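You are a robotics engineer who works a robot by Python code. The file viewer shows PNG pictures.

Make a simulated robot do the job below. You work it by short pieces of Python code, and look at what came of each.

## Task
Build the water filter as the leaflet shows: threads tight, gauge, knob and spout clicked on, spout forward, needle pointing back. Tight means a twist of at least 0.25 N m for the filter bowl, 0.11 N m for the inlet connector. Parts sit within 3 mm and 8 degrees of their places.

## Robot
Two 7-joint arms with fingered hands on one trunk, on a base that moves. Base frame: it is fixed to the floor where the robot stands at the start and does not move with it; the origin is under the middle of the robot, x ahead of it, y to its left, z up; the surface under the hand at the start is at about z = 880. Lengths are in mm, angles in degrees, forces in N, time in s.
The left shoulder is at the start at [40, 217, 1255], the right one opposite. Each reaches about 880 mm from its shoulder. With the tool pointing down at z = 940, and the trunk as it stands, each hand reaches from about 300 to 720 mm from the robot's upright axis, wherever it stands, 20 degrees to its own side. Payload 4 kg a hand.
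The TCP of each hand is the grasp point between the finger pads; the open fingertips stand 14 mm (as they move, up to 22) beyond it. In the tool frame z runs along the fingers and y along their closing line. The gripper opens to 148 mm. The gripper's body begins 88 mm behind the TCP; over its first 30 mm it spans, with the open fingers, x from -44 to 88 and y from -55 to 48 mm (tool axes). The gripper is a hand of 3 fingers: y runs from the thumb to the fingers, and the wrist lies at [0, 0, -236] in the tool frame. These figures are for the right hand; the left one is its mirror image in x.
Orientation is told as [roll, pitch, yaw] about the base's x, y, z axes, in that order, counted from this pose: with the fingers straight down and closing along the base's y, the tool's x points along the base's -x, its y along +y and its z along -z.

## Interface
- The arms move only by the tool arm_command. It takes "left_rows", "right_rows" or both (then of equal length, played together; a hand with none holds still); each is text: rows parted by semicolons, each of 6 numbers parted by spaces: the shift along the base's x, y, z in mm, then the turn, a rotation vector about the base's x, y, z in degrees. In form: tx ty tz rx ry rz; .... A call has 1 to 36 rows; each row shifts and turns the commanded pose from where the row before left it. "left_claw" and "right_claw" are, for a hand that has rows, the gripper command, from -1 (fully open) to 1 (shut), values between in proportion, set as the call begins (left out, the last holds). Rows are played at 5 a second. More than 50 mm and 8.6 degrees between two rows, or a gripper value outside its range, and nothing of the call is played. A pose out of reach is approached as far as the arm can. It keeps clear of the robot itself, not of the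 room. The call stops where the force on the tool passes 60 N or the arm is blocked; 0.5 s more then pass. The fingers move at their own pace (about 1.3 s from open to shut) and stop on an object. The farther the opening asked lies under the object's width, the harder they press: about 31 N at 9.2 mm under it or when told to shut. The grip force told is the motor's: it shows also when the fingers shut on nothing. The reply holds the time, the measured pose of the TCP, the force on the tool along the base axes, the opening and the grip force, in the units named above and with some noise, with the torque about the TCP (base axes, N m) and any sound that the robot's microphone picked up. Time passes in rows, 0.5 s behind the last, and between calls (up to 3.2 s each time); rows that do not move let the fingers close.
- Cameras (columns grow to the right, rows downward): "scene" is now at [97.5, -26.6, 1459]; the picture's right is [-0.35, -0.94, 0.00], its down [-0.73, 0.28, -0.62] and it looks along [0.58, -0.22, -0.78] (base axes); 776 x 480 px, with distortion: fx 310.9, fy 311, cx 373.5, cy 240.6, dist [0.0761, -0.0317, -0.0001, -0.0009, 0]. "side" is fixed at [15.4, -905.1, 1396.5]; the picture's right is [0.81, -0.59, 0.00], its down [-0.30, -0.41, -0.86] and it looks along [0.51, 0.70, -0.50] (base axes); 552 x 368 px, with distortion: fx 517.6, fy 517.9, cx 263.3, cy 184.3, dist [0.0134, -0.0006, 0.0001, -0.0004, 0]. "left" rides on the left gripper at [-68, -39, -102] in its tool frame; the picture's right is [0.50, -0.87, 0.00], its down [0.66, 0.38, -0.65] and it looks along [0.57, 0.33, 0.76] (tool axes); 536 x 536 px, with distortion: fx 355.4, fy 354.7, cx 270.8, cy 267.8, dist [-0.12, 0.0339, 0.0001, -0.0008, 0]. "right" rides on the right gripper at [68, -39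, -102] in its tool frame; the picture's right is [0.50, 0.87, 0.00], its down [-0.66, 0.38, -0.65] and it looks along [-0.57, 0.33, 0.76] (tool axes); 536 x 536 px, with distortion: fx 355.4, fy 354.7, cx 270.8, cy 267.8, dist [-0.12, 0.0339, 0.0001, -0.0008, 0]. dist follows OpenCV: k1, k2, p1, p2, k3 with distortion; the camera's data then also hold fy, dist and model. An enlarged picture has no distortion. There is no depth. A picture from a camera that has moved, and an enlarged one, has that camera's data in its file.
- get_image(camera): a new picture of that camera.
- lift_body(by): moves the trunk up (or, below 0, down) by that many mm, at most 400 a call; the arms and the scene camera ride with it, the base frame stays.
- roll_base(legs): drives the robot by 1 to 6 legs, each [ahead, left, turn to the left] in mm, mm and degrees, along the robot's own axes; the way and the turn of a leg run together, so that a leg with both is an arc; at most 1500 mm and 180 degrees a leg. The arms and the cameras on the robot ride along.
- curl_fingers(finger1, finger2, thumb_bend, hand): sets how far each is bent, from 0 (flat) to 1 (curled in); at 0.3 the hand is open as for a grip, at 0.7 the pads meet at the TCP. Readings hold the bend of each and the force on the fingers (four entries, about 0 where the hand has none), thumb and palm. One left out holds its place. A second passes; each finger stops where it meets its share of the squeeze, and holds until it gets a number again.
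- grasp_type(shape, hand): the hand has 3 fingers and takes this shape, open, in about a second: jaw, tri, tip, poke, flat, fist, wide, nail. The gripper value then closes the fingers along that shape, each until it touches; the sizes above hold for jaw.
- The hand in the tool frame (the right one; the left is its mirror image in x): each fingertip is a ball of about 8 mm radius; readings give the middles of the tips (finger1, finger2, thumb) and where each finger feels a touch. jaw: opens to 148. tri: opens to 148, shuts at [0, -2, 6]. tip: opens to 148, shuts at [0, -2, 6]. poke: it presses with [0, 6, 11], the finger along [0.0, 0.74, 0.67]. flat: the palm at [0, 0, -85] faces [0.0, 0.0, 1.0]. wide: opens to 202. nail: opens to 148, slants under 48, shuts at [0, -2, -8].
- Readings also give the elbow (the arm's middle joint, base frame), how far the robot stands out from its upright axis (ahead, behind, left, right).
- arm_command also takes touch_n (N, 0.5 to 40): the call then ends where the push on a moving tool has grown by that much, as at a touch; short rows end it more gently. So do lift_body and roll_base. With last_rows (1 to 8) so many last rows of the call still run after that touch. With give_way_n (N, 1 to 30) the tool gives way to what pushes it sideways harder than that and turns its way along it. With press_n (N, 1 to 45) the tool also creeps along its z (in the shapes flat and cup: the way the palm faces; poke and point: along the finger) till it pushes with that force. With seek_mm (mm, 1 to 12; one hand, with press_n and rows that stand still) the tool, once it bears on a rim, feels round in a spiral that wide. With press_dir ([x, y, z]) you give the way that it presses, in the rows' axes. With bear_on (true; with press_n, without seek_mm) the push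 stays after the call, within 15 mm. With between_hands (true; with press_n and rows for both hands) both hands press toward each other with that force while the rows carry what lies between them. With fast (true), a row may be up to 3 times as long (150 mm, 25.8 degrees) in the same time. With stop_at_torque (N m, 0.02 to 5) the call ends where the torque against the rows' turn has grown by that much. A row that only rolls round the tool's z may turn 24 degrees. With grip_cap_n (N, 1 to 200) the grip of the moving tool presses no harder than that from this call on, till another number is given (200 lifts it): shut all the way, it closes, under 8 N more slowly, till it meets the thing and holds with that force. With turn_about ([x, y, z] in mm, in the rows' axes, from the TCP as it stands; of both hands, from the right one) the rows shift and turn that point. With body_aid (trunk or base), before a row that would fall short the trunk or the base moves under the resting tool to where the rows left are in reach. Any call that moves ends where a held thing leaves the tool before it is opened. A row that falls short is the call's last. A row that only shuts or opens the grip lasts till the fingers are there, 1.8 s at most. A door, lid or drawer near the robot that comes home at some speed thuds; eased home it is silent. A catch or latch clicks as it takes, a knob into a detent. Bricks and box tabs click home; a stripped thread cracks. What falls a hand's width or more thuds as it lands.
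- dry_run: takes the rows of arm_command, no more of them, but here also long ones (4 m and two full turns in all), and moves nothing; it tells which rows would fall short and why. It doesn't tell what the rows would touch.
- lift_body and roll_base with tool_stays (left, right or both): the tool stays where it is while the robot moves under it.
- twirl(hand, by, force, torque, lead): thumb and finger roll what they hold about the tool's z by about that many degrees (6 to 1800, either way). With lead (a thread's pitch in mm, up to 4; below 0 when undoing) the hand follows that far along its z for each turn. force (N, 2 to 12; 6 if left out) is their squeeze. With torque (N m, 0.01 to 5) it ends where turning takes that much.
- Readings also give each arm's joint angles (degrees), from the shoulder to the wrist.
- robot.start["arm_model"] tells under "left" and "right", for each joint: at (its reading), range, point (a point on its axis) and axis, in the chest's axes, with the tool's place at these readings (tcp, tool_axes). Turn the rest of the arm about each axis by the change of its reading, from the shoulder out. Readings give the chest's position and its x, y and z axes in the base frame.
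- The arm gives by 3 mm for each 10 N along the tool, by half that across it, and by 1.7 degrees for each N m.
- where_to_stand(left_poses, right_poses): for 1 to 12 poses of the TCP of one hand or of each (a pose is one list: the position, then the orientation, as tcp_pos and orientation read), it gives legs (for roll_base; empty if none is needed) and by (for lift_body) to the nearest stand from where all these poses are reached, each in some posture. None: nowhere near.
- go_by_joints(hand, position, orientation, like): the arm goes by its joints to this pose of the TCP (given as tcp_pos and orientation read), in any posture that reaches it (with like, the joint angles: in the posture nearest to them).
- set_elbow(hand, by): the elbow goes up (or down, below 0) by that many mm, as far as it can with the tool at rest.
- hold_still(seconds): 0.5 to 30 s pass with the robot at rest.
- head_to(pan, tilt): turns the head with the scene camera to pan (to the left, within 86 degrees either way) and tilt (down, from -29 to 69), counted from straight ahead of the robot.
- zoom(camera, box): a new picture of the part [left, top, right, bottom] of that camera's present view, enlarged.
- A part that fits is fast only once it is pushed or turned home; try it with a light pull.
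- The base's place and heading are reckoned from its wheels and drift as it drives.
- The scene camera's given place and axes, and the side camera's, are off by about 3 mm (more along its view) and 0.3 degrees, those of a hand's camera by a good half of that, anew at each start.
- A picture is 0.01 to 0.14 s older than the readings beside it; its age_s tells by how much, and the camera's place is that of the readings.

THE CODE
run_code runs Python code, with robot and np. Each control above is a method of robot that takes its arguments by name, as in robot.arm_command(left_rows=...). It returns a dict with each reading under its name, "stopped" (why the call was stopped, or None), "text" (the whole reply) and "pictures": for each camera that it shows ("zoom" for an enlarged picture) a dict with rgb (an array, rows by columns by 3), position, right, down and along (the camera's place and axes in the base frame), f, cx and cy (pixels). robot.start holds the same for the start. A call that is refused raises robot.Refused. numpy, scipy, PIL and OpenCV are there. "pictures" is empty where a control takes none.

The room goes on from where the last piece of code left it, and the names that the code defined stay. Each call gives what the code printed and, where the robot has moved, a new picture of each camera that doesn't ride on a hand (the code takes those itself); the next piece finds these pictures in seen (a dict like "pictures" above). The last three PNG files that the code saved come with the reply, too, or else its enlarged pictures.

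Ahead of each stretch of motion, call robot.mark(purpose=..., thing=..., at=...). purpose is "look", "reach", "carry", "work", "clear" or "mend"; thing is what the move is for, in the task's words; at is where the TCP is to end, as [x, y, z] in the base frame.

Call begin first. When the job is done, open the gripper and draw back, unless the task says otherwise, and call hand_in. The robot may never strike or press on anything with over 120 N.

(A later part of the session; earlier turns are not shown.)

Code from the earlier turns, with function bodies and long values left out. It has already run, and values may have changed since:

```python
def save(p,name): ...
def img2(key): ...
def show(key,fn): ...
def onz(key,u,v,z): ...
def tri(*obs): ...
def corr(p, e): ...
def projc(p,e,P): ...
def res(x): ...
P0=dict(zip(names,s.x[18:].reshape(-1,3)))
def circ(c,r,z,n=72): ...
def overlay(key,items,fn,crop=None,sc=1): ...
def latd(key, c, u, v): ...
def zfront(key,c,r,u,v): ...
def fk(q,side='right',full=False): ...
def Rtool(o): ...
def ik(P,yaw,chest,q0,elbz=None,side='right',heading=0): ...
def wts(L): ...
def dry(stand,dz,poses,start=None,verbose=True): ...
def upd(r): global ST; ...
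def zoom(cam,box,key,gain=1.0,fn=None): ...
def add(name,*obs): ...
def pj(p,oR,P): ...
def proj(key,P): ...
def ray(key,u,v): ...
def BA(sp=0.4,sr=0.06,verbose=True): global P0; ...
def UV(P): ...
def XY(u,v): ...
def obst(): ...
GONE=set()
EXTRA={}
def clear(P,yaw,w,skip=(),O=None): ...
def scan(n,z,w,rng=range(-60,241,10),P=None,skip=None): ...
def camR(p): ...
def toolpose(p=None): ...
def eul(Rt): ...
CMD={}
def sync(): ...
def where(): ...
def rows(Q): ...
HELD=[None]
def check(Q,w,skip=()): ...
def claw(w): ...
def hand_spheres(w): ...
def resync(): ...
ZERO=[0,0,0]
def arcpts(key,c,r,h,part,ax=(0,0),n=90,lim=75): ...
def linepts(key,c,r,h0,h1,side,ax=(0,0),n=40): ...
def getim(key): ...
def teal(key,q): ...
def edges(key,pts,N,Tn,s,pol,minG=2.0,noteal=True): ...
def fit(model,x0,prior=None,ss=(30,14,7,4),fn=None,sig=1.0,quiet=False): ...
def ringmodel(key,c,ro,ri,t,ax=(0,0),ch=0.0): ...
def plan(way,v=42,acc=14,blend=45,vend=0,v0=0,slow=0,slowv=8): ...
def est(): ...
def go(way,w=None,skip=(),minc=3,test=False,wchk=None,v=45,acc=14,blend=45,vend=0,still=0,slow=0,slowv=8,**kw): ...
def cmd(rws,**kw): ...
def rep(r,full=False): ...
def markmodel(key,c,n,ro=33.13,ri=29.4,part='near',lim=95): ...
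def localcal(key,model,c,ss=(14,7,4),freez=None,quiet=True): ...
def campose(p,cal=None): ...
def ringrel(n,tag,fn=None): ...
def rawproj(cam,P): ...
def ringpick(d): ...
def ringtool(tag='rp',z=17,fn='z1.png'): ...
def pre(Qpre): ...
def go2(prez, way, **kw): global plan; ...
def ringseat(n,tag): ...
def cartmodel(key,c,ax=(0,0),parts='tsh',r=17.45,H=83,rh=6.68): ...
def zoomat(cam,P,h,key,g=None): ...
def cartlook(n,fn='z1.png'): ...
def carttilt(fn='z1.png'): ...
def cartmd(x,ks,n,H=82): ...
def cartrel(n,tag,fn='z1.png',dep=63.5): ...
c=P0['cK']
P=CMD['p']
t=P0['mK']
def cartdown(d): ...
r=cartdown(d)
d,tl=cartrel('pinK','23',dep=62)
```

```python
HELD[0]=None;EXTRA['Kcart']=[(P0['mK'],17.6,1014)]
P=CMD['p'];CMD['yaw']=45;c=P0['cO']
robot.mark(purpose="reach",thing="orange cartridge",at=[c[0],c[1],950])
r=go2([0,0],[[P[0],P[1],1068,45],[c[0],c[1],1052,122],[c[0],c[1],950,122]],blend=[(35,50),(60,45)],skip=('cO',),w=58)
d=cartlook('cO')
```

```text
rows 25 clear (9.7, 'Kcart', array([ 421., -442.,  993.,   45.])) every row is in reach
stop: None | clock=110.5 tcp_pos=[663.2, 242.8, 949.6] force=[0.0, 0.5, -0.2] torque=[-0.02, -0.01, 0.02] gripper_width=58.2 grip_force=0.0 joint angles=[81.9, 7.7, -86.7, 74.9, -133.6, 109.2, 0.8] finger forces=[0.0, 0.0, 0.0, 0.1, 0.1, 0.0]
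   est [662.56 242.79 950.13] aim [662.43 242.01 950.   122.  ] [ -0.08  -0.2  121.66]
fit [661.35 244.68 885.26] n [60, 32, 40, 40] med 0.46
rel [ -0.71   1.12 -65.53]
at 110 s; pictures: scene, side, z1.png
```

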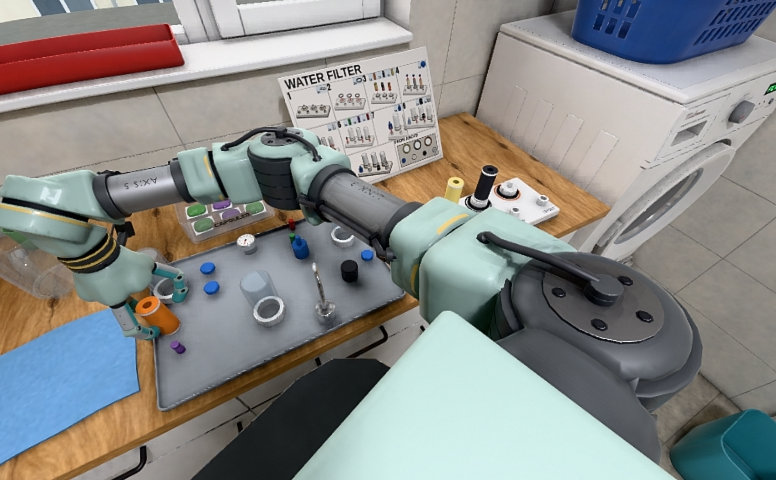

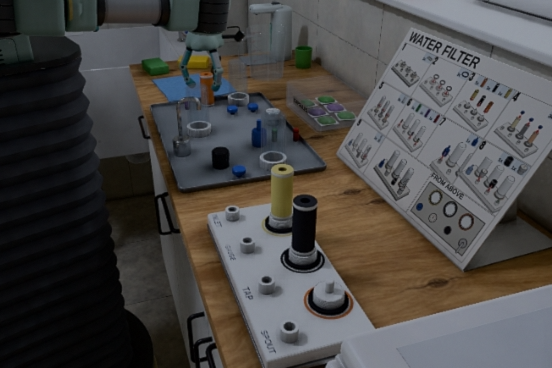

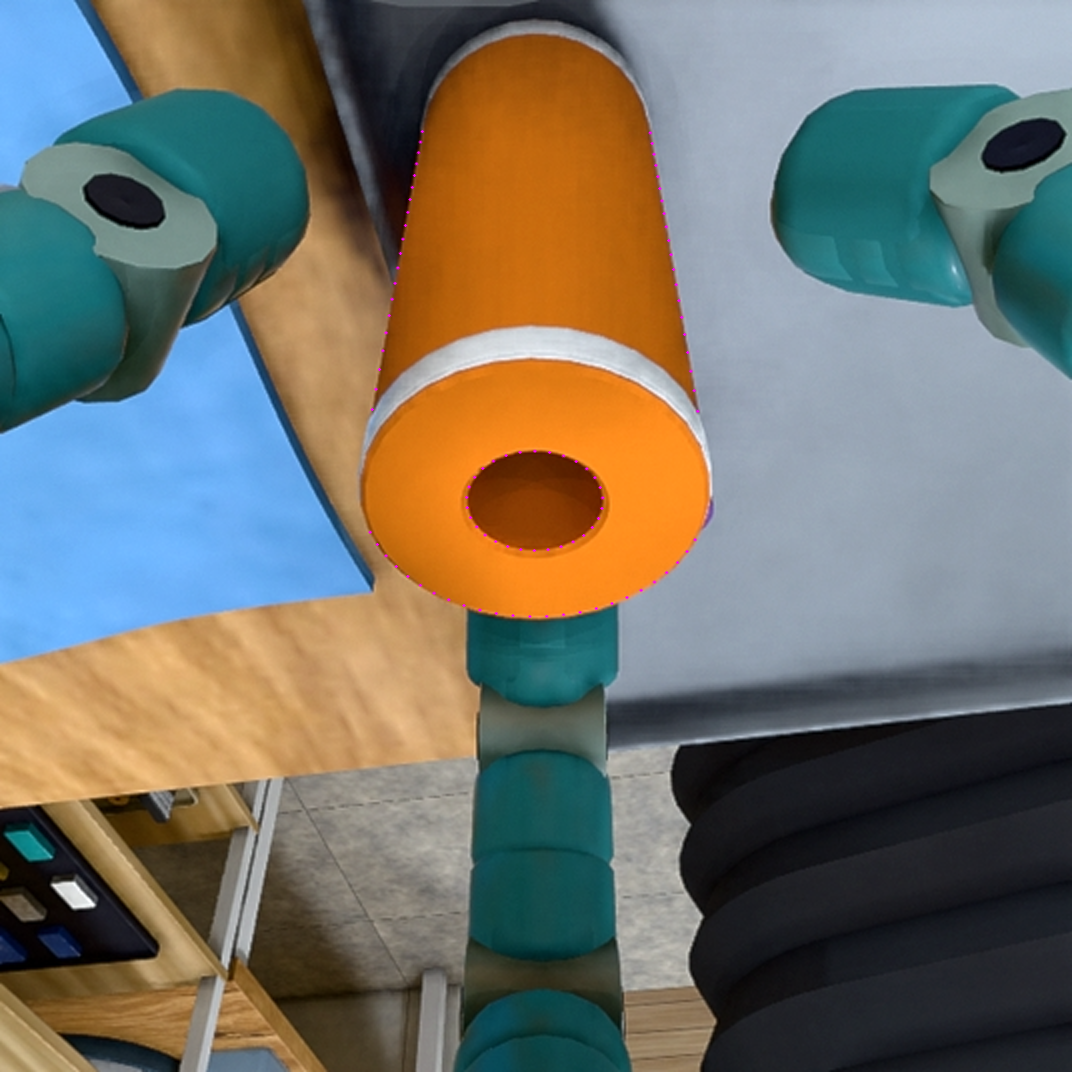

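```python
r=cmd([[d[0]*.5,d[1]*.5,0]]+[ZERO]*5,right_claw=1,grip_cap_n=16)
assert 26<r['right_gripper_width']<34 and r['right_grip_force']>8
GONE.add('cO');HELD[0]=(17.6,67);P=CMD['p'];t=P0['mO'];CMD['yaw']=122
robot.mark(purpose="carry",thing="orange cartridge",at=[t[0],t[1],996])
r=go([[P[0],P[1],1100,122],[t[0],t[1],1108,100],[t[0],t[1],1016,100]],slow=1,blend=[(60,70),(50,60)],skip=('rim','pinO'),minc=8)
d,tl=cartrel('pinO','24',dep=63.5)
```

```text
stop: None | clock=112.8 tcp_pos=[662.1, 244.2, 950.5] force=[0.4, 0.0, 0.0] torque=[-0.03, -0.01, -0.02] gripper_width=29.5 grip_force=11.3 joint angles=[81.8, 7.7, -86.8, 75.2, -133.6, 109.2, 0.9] finger forces=[9.1, 9.6, 0.0, 0.1, 9.6, 0.1]
   extra: {'right_mean force': [-0.05, -0.15, 0.14], 'right_touch': [[13.1, 7.3, 5.1], [-15.8, 8.2, 5.6], [-0.9, -16.8, 5.5]]}
   at [661.62 243.6  949.79] [  0.01  -0.15 121.57]
rows 27 clear (24.9, 'held-Ycart', array([ 468., -316., 1106.,  106.])) every row is in reach
stop: None | clock=119.3 tcp_pos=[392.0, -531.2, 1015.5] force=[0.5, -0.3, 0.2] torque=[0.0, 0.01, 0.0] gripper_width=30.0 grip_force=15.9 joint angles=[94.8, 93.1, -92.3, 59.6, -127.9, 112.2, -79.4] finger forces=[12.9, 13.9, 0.0, 0.1, 14.3, 0.0]
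   extra: {'right_touch': [[12.0, 7.5, 5.0], [-14.7, 7.6, 5.1], [-1.1, -17.5, 4.6]]}
   est [ 392.8  -530.99 1015.99] aim [ 393.99 -530.89 1016.    100.  ] [-0.24 -0.27 99.79]
side [-0.04 -0.42  0.  ] scene [-1.08  2.07  0.  ] 
fit [ 392.48 -529.21  952.28   -0.31    0.84] n [23, 40, 40, 38, 27, 40, 40, 40] med 0.39
offset [-1.51  1.68 41.48] tilt [-0.31  0.84]
at 119 s; pictures: scene, side, z1.png, z1_1.png
```

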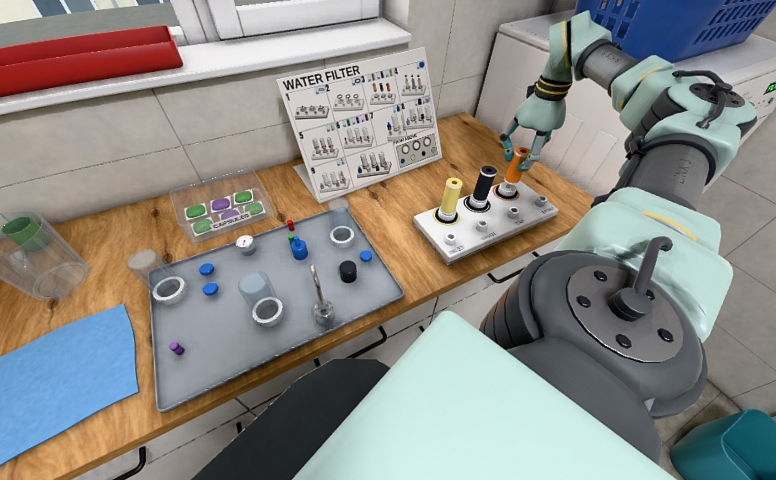

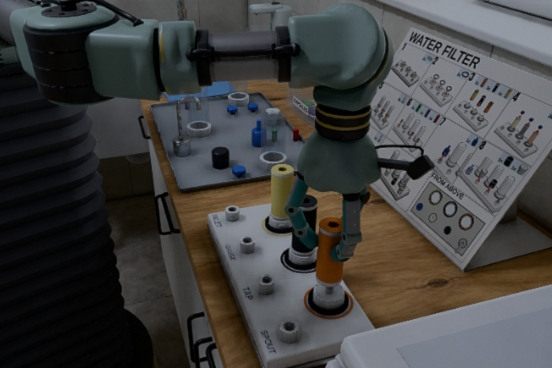

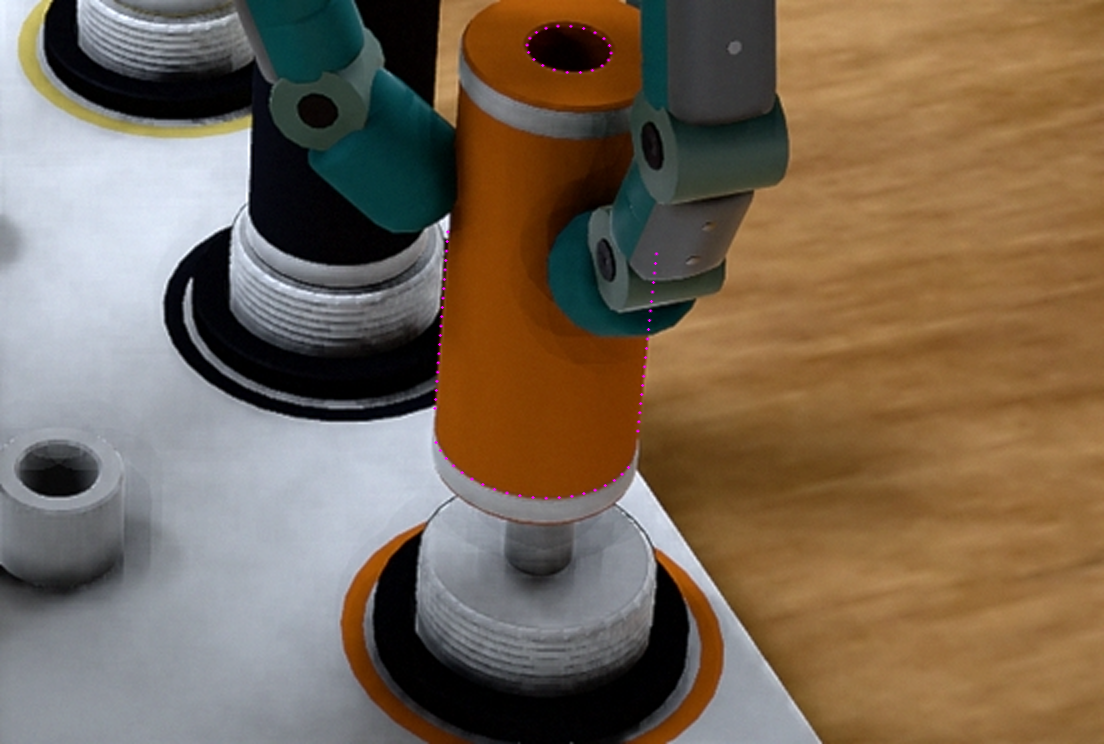

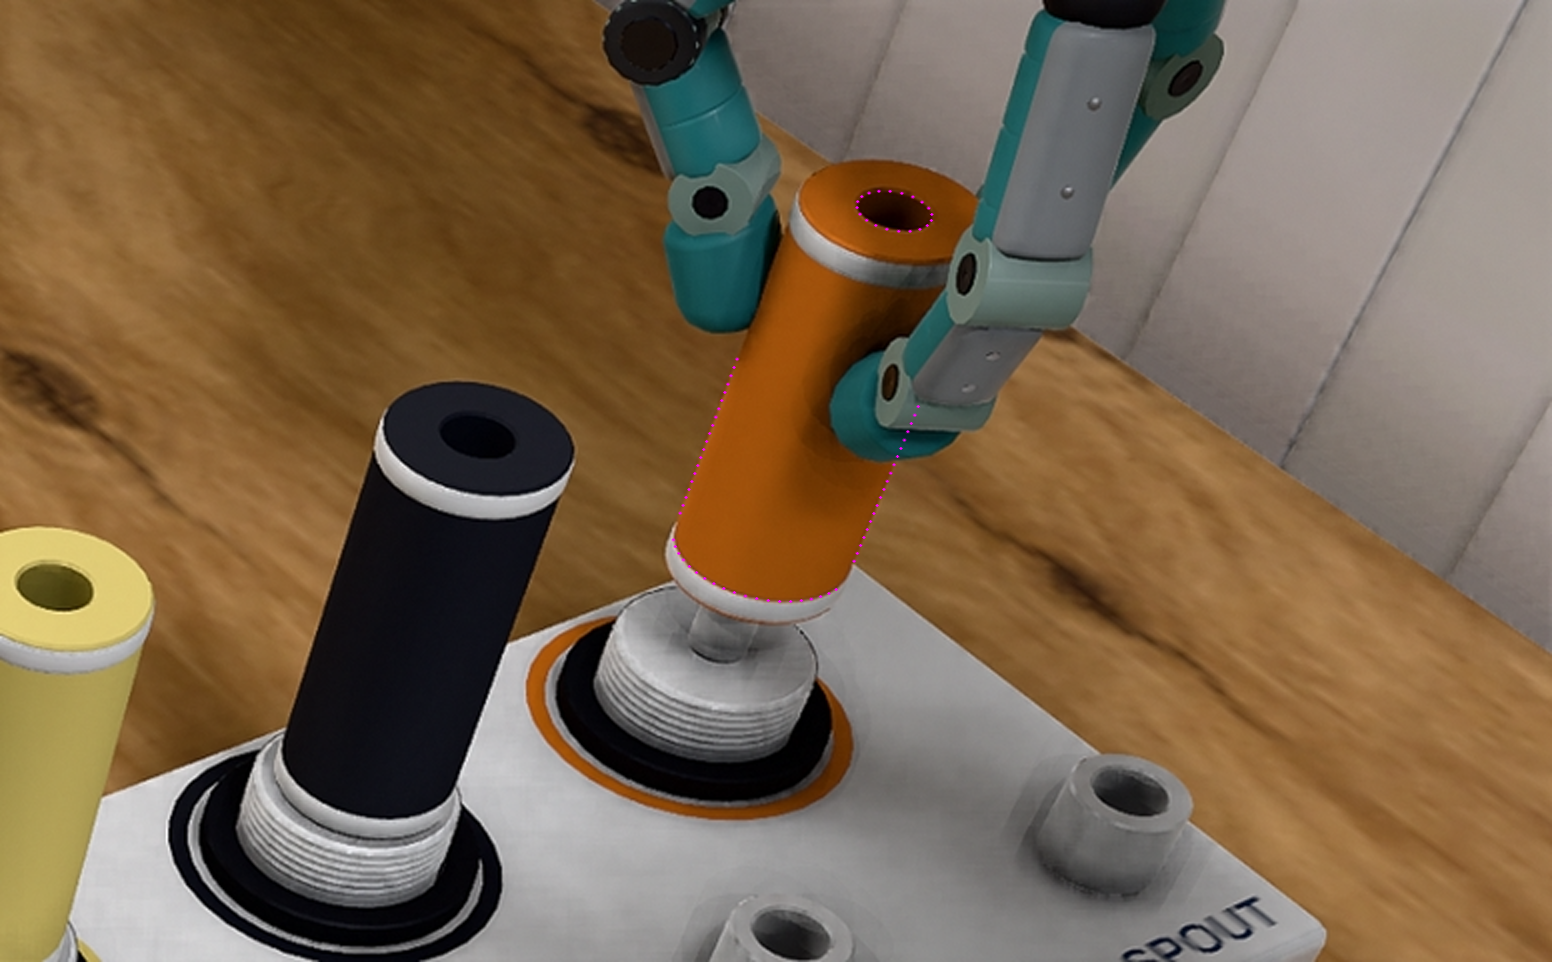

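```python
r=cmd([[-d[0]*.5,-d[1]*.5,-.8],[-d[0]*.5,-d[1]*.5,-1.5],[0,0,-2],[0,0,-2],[0,0,-2]]+[[0,0,-3]]*3+[[0,0,-1.5]]*5,touch_n=5)
d,tl=cartrel('pinO','25',dep=63.5)
```

```text
stop: stopped in row 13 (right hand): the force on the tool changed by as much as was asked; the commanded pose now lies on the row's line, as far along as the tool got | clock=122.5 tcp_pos=[394.4, -533.0, 995.3] force=[-1.5, 0.2, 0.8] torque=[-0.02, 0.02, -0.02] gripper_width=30.0 grip_force=16.2 joint angles=[92.3, 92.3, -94.7, 58.2, -122.4, 106.4, -77.1] finger forces=[13.6, 15.8, 0.1, 0.0, 14.3, 0.0]
   extra: {'right_touch': [[12.4, 7.7, 5.5], [-15.7, 8.6, 4.6], [-0.1, -17.2, 4.6]], 'stopped in row 13 (right hand)': "the force on the tool changed by as much as was asked; the commanded pose now lies on the row's line, as far along as the tool got"}
   at [ 394.94 -533.41  995.37] [-0.1  -0.26 99.78]
side [-0.04 -0.4   0.  ] scene [-0.96  1.93  0.  ] 
fit [ 394.58 -530.41  932.01    0.3     0.86] n [20, 40, 40, 37, 25, 40, 40, 40] med 0.52
offset [ 0.59  0.48 21.21] tilt [0.3  0.86]
at 123 s; pictures: scene, side, z1.png, z1_1.png
```

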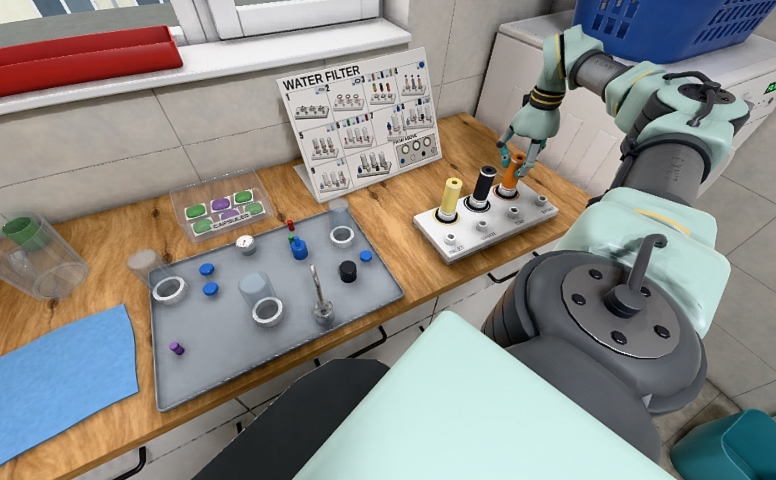

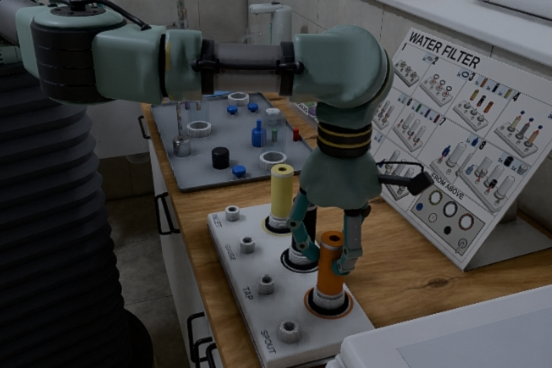

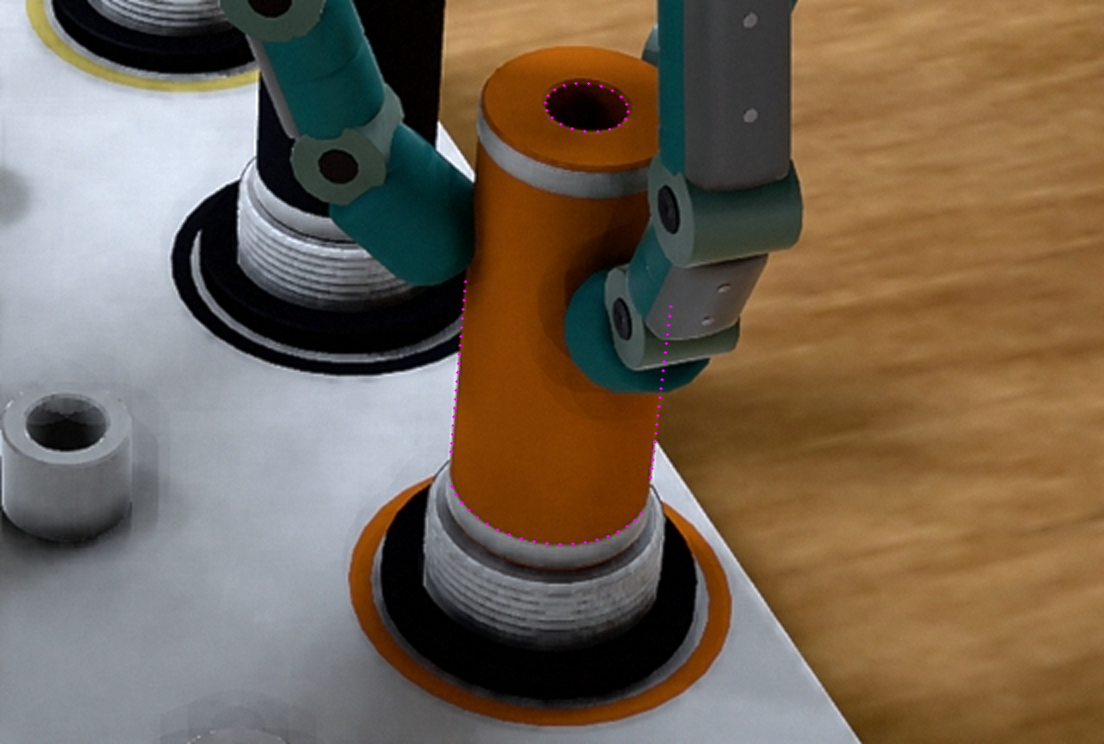

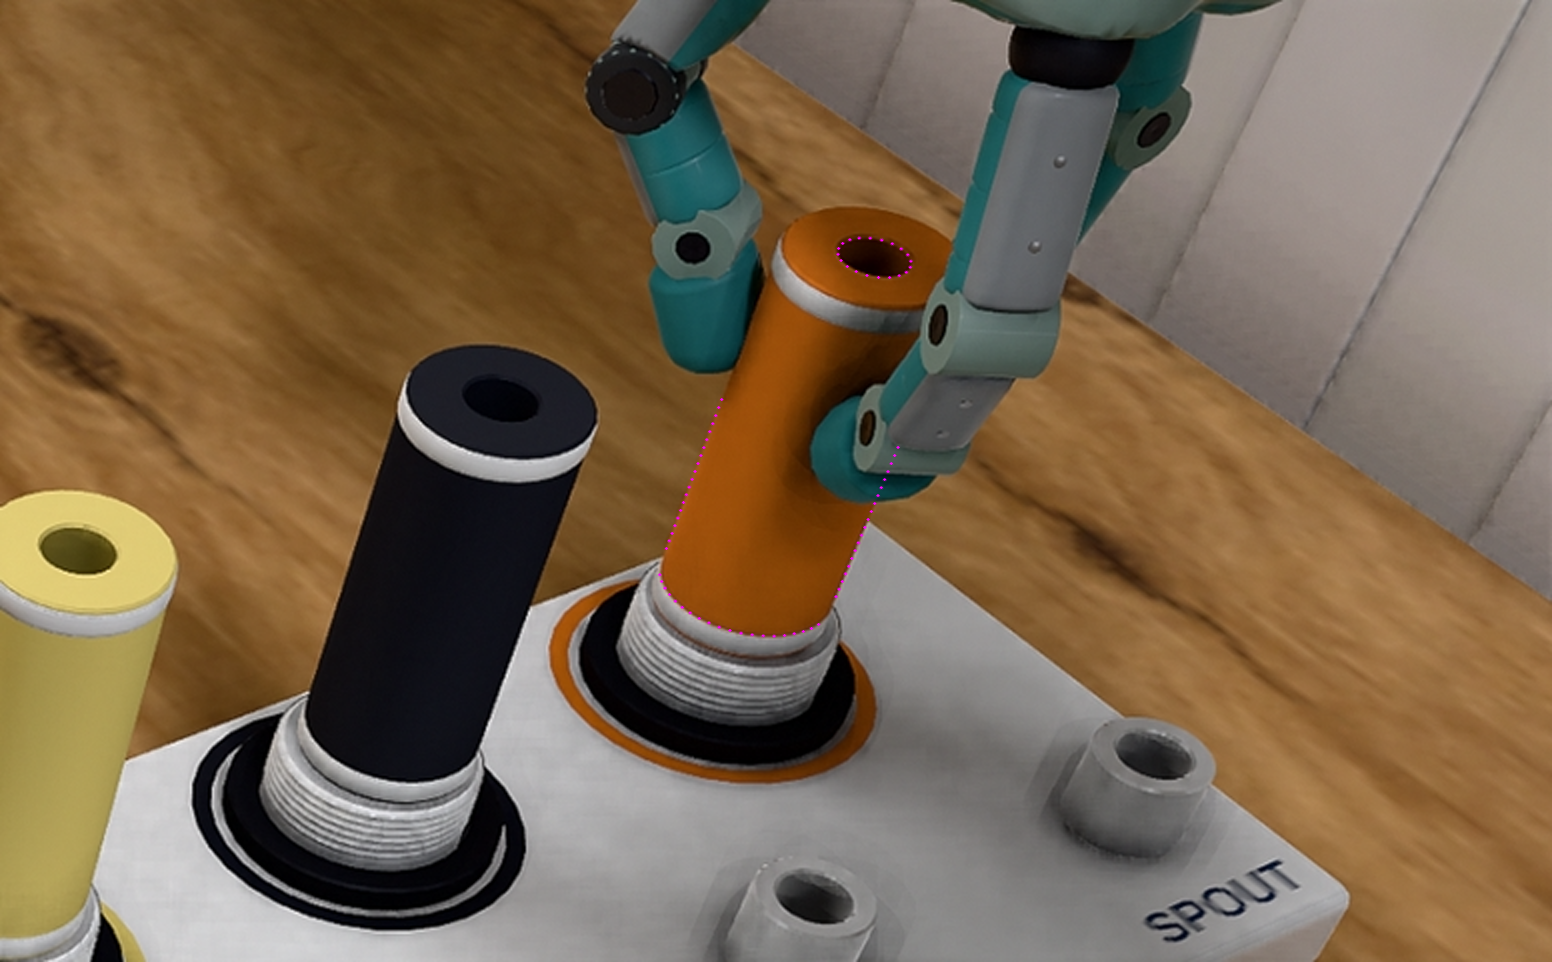

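```python
zoomat('side',[*P0['cap1'][:2],893],22,'dc');show('dc','z1.png')
zoomat('scene',[*P0['cap1'][:2],893],40,'sc');show('sc','z2.png')
for n in ['cap1','cap2','cap3']: scan(n,901.5,42,range(-20,200,10))
```

```text
cap1 -20:-6bo1 -10:-6rim 0:-6rim 10:-6rim 20:-5rim 30:-2rim 40:-1knb 50:-8knb 60:-13knb 70:-13knb 80:-10knb 90:-10bo1 100:-7bo1 110:-6rim 120:-6rim 130:-6rim 140:-6bo1 150:-6bo1 160:-6bo1 170:-6knb 180:-9knb 190:-10knb
cap2 -20:7bo3 -10:1ca3 0:-3ca3 10:-4ca3 20:-3ca3 30:-2bo3 40:-11bo3 50:-17bo3 60:-18bo3 70:-13bo3 80:-5bo3 90:5bo3 100:7bo3 110:1ca3 120:-3ca3 130:-4ca3 140:-3ca3 150:-2bo3 160:-11bo3 170:-18bo3 180:-19bo3 190:-14bo3
cap3 -20:5ca2 -10:1bo3 0:-8bo3 10:-13bo3 20:-13bo3 30:-8bo3 40:0bo3 50:4ca2 60:0ca2 70:-1ca2 80:-0ca2 90:3ca2 100:7ca2 110:0bo3 120:-8bo3 130:-14bo3 140:-14bo3 150:-8bo3 160:0bo3 170:-2bo3 180:-6bo3 190:-6bo3
at 123 s; pictures: z1.png, z2.png
```

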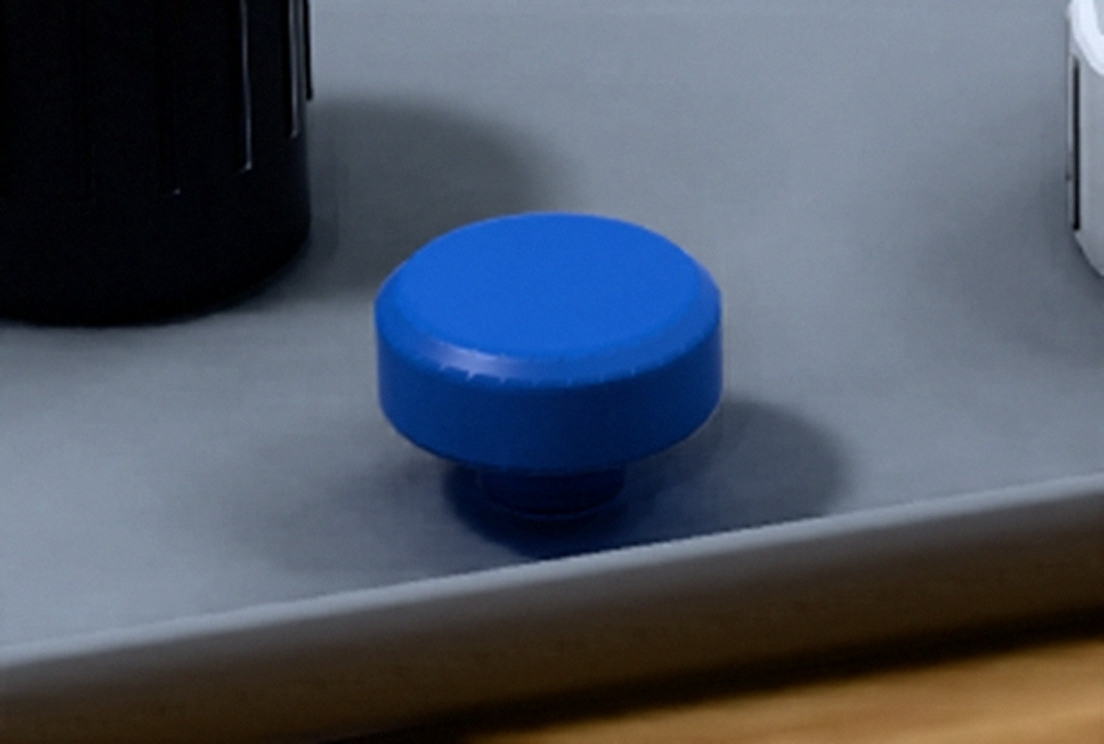

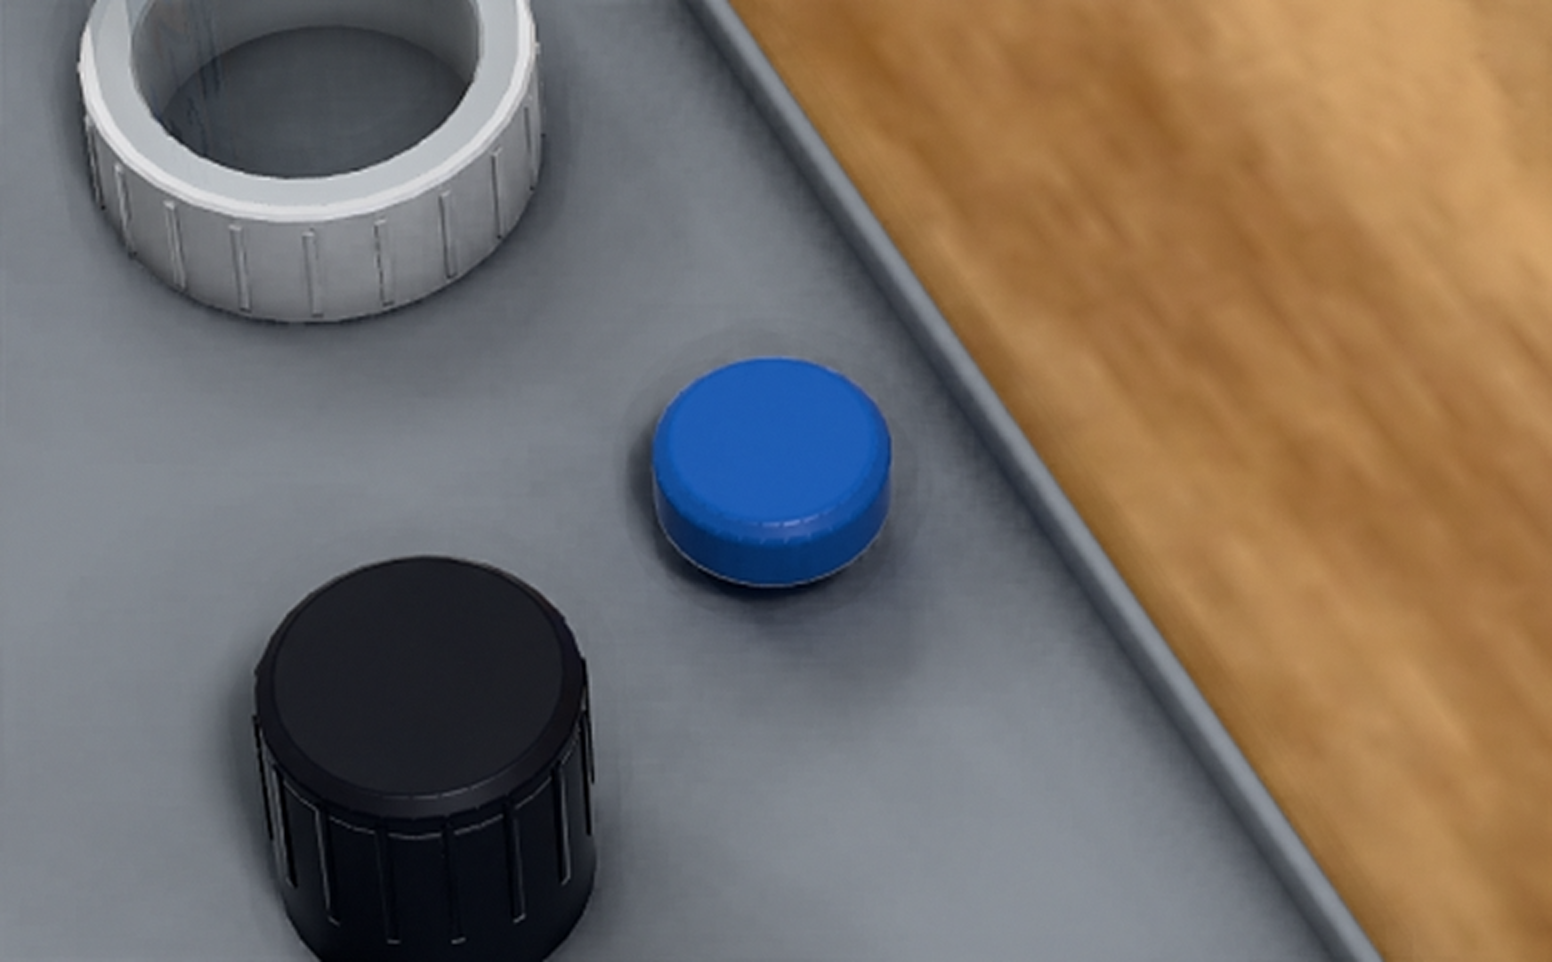

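```python
def jointrz(key,u,v,P,yaw,ang,lat):
    a=np.radians(ang+yaw);e=np.array([np.cos(a),np.sin(a),0]);nrm=np.array([-np.sin(a),np.cos(a),0])
    o,d=ray(key,u,v);s=np.sign((o-P)@nrm);t=((P+s*lat*nrm-o)@nrm)/(d@nrm);X=o+t*d-P
    return np.round([X@e,-X[2]],1)
P=np.array([453.2,-350.9,994.8])
print('w30 thumb',jointrz('d21',827,88,P,44.7,270,8.2),jointrz('d21',707,202,P,44.7,270,7))
print('w30 f1',jointrz('d21',433,162,P,44.7,150,8.2),jointrz('d21',471,279,P,44.7,150,7),jointrz('s21',1128,291,P,44.7,150,8.2),jointrz('s21',1013,406,P,44.7,150,7))
print('w30 f2',jointrz('s21',655,291,P,44.7,30,8.2),jointrz('s21',678,408,P,44.7,30,7))
P=np.array([453.6,-351.2,971.2])
print('w44 thumb',jointrz('d7',840,117,P,42,270,8.2),jointrz('d7',713,245,P,42,270,7))
print('w44 f1',jointrz('s7',1093,397,P,42,150,8.2),jointrz('s7',994,502,P,42,150,7))
print('w44 f1 outer edges',[jointrz('s7',u,v,P,42,150,0) for u,v in [(1175,345),(1160,420),(1050,500),(1010,545),(930,562),(877,505),(1140,150),(1030,170)]])
zoom('right',[0,0,536,536],'tmp')
print('rim',UV(tri(('dB',1076,470),('sB',1108,165))[0]),UV(tri(('dB',100,622),('sB',1130,822))[0]))
def capmodel(key,c,ax=(0,0),r=13.9,h0=8.3,h1=15.6,rt=12.2,H=17.3,parts='tb'):
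    M=[];pol=(1,0.4,-0.6)
    if 't' in parts: M.append((key,arcpts(key,c,rt,H,'far',ax,n=40,lim=45),pol))
    if 'b' in parts: M.append((key,arcpts(key,c,r,h0,'near',ax,n=50,lim=75),pol))
    if 's' in parts: M+=[(key,linepts(key,c,r,h0+.5,h1-.5,s,ax,n=16),pol) for s in (1,-1)]
    return M
x=fit(lambda x:sum([capmodel(k,[x[0],x[1],883.3],r=x[2],h0=x[3],rt=x[4],H=x[5],parts='tbs') for k in ['dc','sc']],[]),[*P0['cap1'][:2],13.9,8.3,12.2,17.3],ss=(25,14,7,4),fn='z1.png')
print(latd('dc',x,478,490),latd('dc',x,626,490),zfront('dc',x,5.5,552,518),zfront('dc',x,13.9,550,385))
```

```text
w30 thumb [ 54.1 -39.3] [ 31.5 -10.9]
w30 f1 [ 49.5 -37.4] [36.1 -5. ] [ 50.8 -37.7] [37.9 -5.9]
w30 f2 [ 51.  -38.1] [38.3 -5.9]
w44 thumb [ 56.5 -39.2] [ 36.6 -11.7]
w44 f1 [ 55.8 -38.5] [44.3 -6.1]
w44 f1 outer edges [array([ 65.3, -49.2]), array([ 67.2, -32.3]), array([52.9, -5.4]), array([48.4,  8.6]), array([34.8, 20.1]), array([21.8, 11.4]), array([ 49.1, -85.7]), array([ 32. , -74.2])]
rim [707.48   8.29 892.47] [405.27   6.91 894.22]
fit [ 514.18 -131.73   13.78    7.88   12.2    17.31] n [40, 39, 16, 16, 40, 50, 16, 16] med 0.48
(-6.06, 882.05) (5.91, 881.67) 882.33 899.19
at 123 s; pictures: z1.png, z1_1.png
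```

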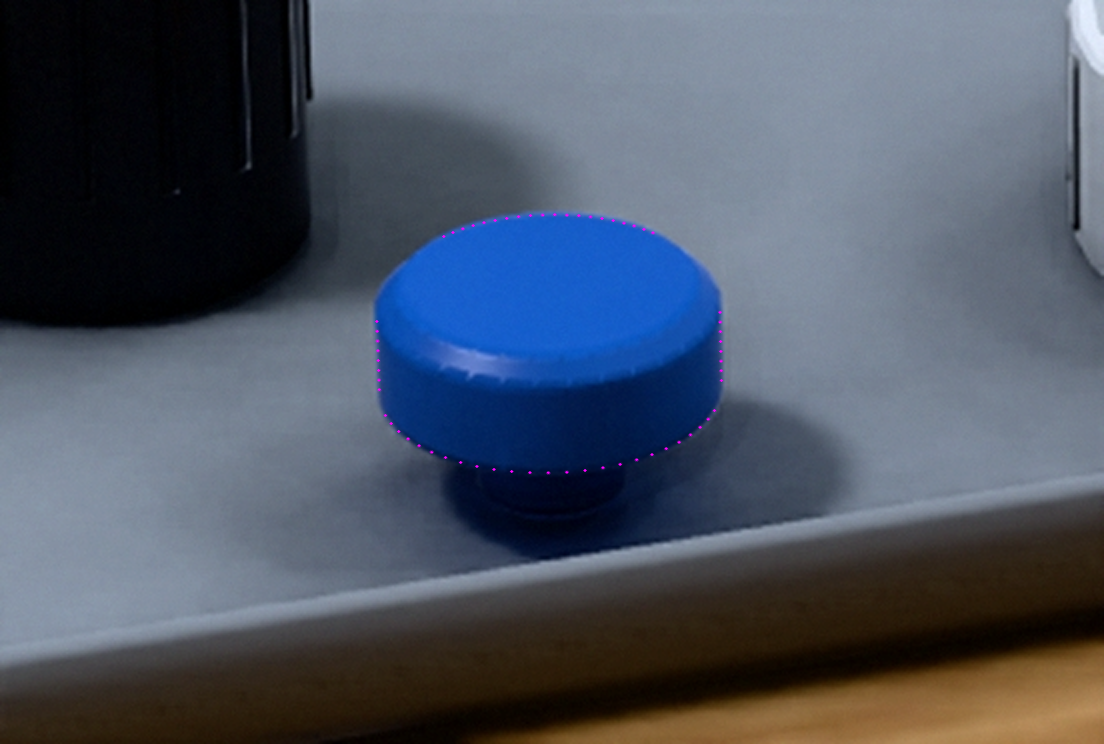

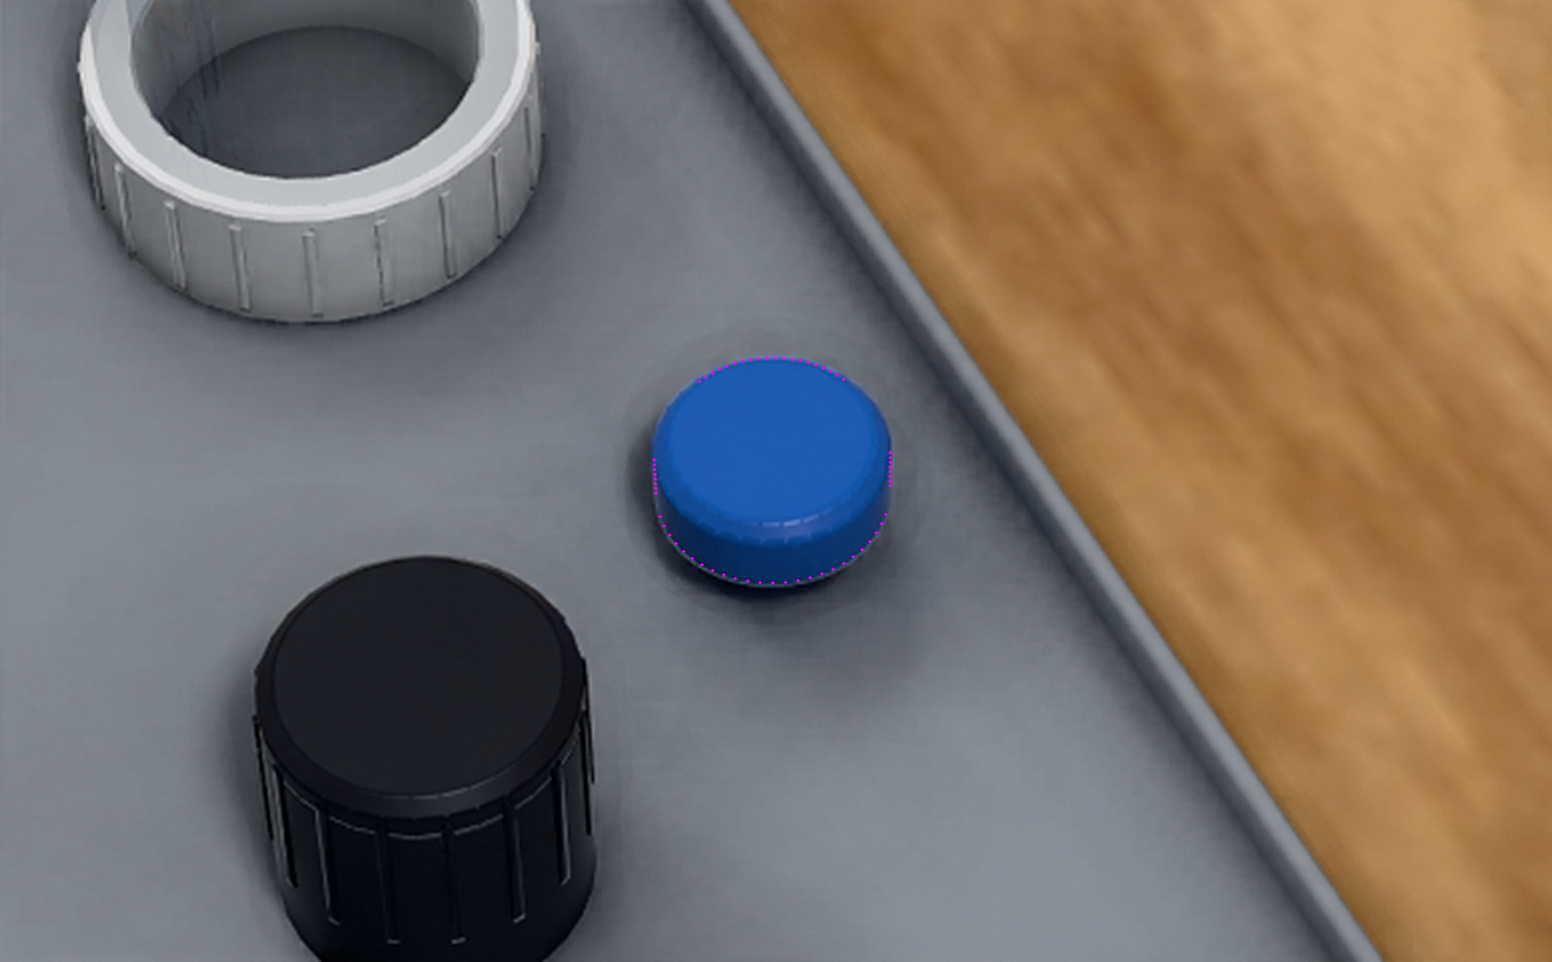

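```python
def hand_spheres(w):
    rt=w/2+8; S=[];W=[0,30,44,68,148]
    for ang in [30,150,270]:
        if ang!=270: kn=np.array([np.interp(w,W,[41,51,56,62.5,72]),np.interp(w,W,[-37,-38,-38.5,-42,-46])]);dj=np.array([np.interp(w,W,[23,37.5,44.3,55.7,82]),np.interp(w,W,[-5,-5.7,-6.2,-8.8,-13])])
        else: kn=np.array([np.interp(w,W,[45,54,57,64,72]),np.interp(w,W,[-38,-39,-39.3,-43,-46])]);dj=np.array([np.interp(w,W,[18,31.5,37,48.4,82]),np.interp(w,W,[-10,-11,-11.7,-11.8,-13])])
        base=np.array([39,-86.])
        seg=[(np.array([rt,6.]),dj,8.8,10),(dj,kn,9,10.5),(kn,base,10.5,10.5)]
        c,s=np.cos(np.radians(ang)),np.sin(np.radians(ang))
        for A,B,r0,r1 in seg:
            for t in np.linspace(0,1,6):
                p=A+(B-A)*t;S.append([p[0]*c,p[0]*s,p[1],r0+(r1-r0)*t])
        S.append([38*c,38*s,-100,15])
    for ang in range(0,360,30):
        c,s=np.cos(np.radians(ang)),np.sin(np.radians(ang));S.append([30*c,30*s,-99,14]);S.append([25*c,25*s,-125,18])
    S.append([0,0,-99,14])
    S+= [[73,-42,-109,19],[58,-33.5,-109,9],[47,-27,-109,9]]
    return np.array(S)
P0['cap1'][:2]=[514.0,-132.1]
scan('cap1',902.3,38,range(26,50,2))
scan('cap2',902.3,40,range(84,116,3));scan('cap3',902.3,40,list(range(40,64,3))+list(range(88,112,3)))
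GONE.add('cap2');scan('cap3',902.3,40,range(40,112,6));GONE.discard('cap2')
GONE.add('cap3');scan('cap2',902.3,40,range(84,156,6));GONE.discard('cap3')
```

```text
cap1 26:-1rim 28:-0rim 30:1rim 32:1rim 34:2rim 36:2knb 38:1knb 40:-1knb 42:-2knb 44:-4knb 46:-5knb 48:-6knb
cap2 84:0bo3 87:3bo3 90:6bo3 93:6bo3 96:6bo3 99:7bo3 102:5ca3 105:3ca3 108:2ca3 111:0ca3 114:-1ca3
cap3 40:2bo3 43:4bo3 46:7ca2 49:5ca2 52:4ca2 55:3ca2 58:3ca2 61:2ca2 88:4ca2 91:5ca2 94:6ca2 97:7ca2 100:8ca2 103:8bo3 106:5bo3 109:2bo3
cap3 40:2bo3 46:7bo3 52:11bo3 58:12bo3 64:12bo3 70:11bo3 76:11bo3 82:11bo3 88:12bo3 94:12bo3 100:11bo3 106:5bo3
cap2 84:0bo3 90:6bo3 96:6bo3 102:7bo3 108:6bo3 114:6bo3 120:6bo3 126:6bo3 132:7bo3 138:6bo3 144:5bo3 150:-1bo3
at 123 s; pictures: none, as the robot has not moved
```

```python
def capmodel(key,c,ax=(0,0),parts='tbs',r=13.8,h0=7.9,h1=15.6,rt=12.2,H=17.3):
    M=[];pol=(1,0.4,-0.6)
    if 't' in parts: M.append((key,arcpts(key,c,rt,H,'far',ax,n=40,lim=40),pol))
    if 'c' in parts: M.append((key,arcpts(key,c,r,h1+.2,'far',ax,n=50,lim=85),pol))
    if 'b' in parts: M.append((key,arcpts(key,c,r,h0,'near',ax,n=50,lim=75),pol))
    if 's' in parts: M+=[(key,linepts(key,c,r,h0+.5,h1-.5,s,ax,n=16),pol) for s in (1,-1)]
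    return M
def caplook(z0,fn='z1.png'):
    zoom("right",[190,130,350,290],'rk',1.1);P,Rt=toolpose()
    x=fit(lambda x:capmodel('rk',x[:3],parts='cbs'),[P[0],P[1],z0],prior=[1e3,1e3,6],ss=(90,50,25,12,6),fn=fn)
    print('rel',x[:3]-P);return x[:3]-P
HELD[0]=None;EXTRA['Ocart']=[(P0['mO'],17.6,1014)]
P=CMD['p'];CMD['yaw']=100;c=P0['cap3']
robot.mark(purpose="reach",thing="blue cap",at=[c[0],c[1],902])
r=go2([0,0],[[P[0],P[1],1070,100],[c[0],c[1],1050,100],[c[0],c[1],924,100]],blend=[(35,50),(50,35)],skip=('cap3','Ocart'),w=45)
d=caplook(882.5)
```

```text
rows 26 clear (10.7, 'bowl3', array([680., 149., 952., 100.])) every row is in reach
stop: None | clock=129.7 tcp_pos=[680.2, 150.3, 922.0] force=[-0.2, -0.4, 0.5] torque=[0.01, -0.01, 0.02] gripper_width=46.5 grip_force=0.0 joint angles=[78.0, 19.0, -85.2, 78.6, -135.6, 107.1, 15.9] finger forces=[0.0, 0.0, 0.0, 0.1, 0.1, 0.0]
   est [679.84 150.11 922.66] aim [680.04 149.07 924.   100.  ] [-0.23 -0.21 99.72]
fit [679.31 151.82 883.47] n [50, 46, 16, 15] med 0.78
rel [  0.03   0.85 -38.53]
at 130 s; pictures: scene, side, z1.png
```

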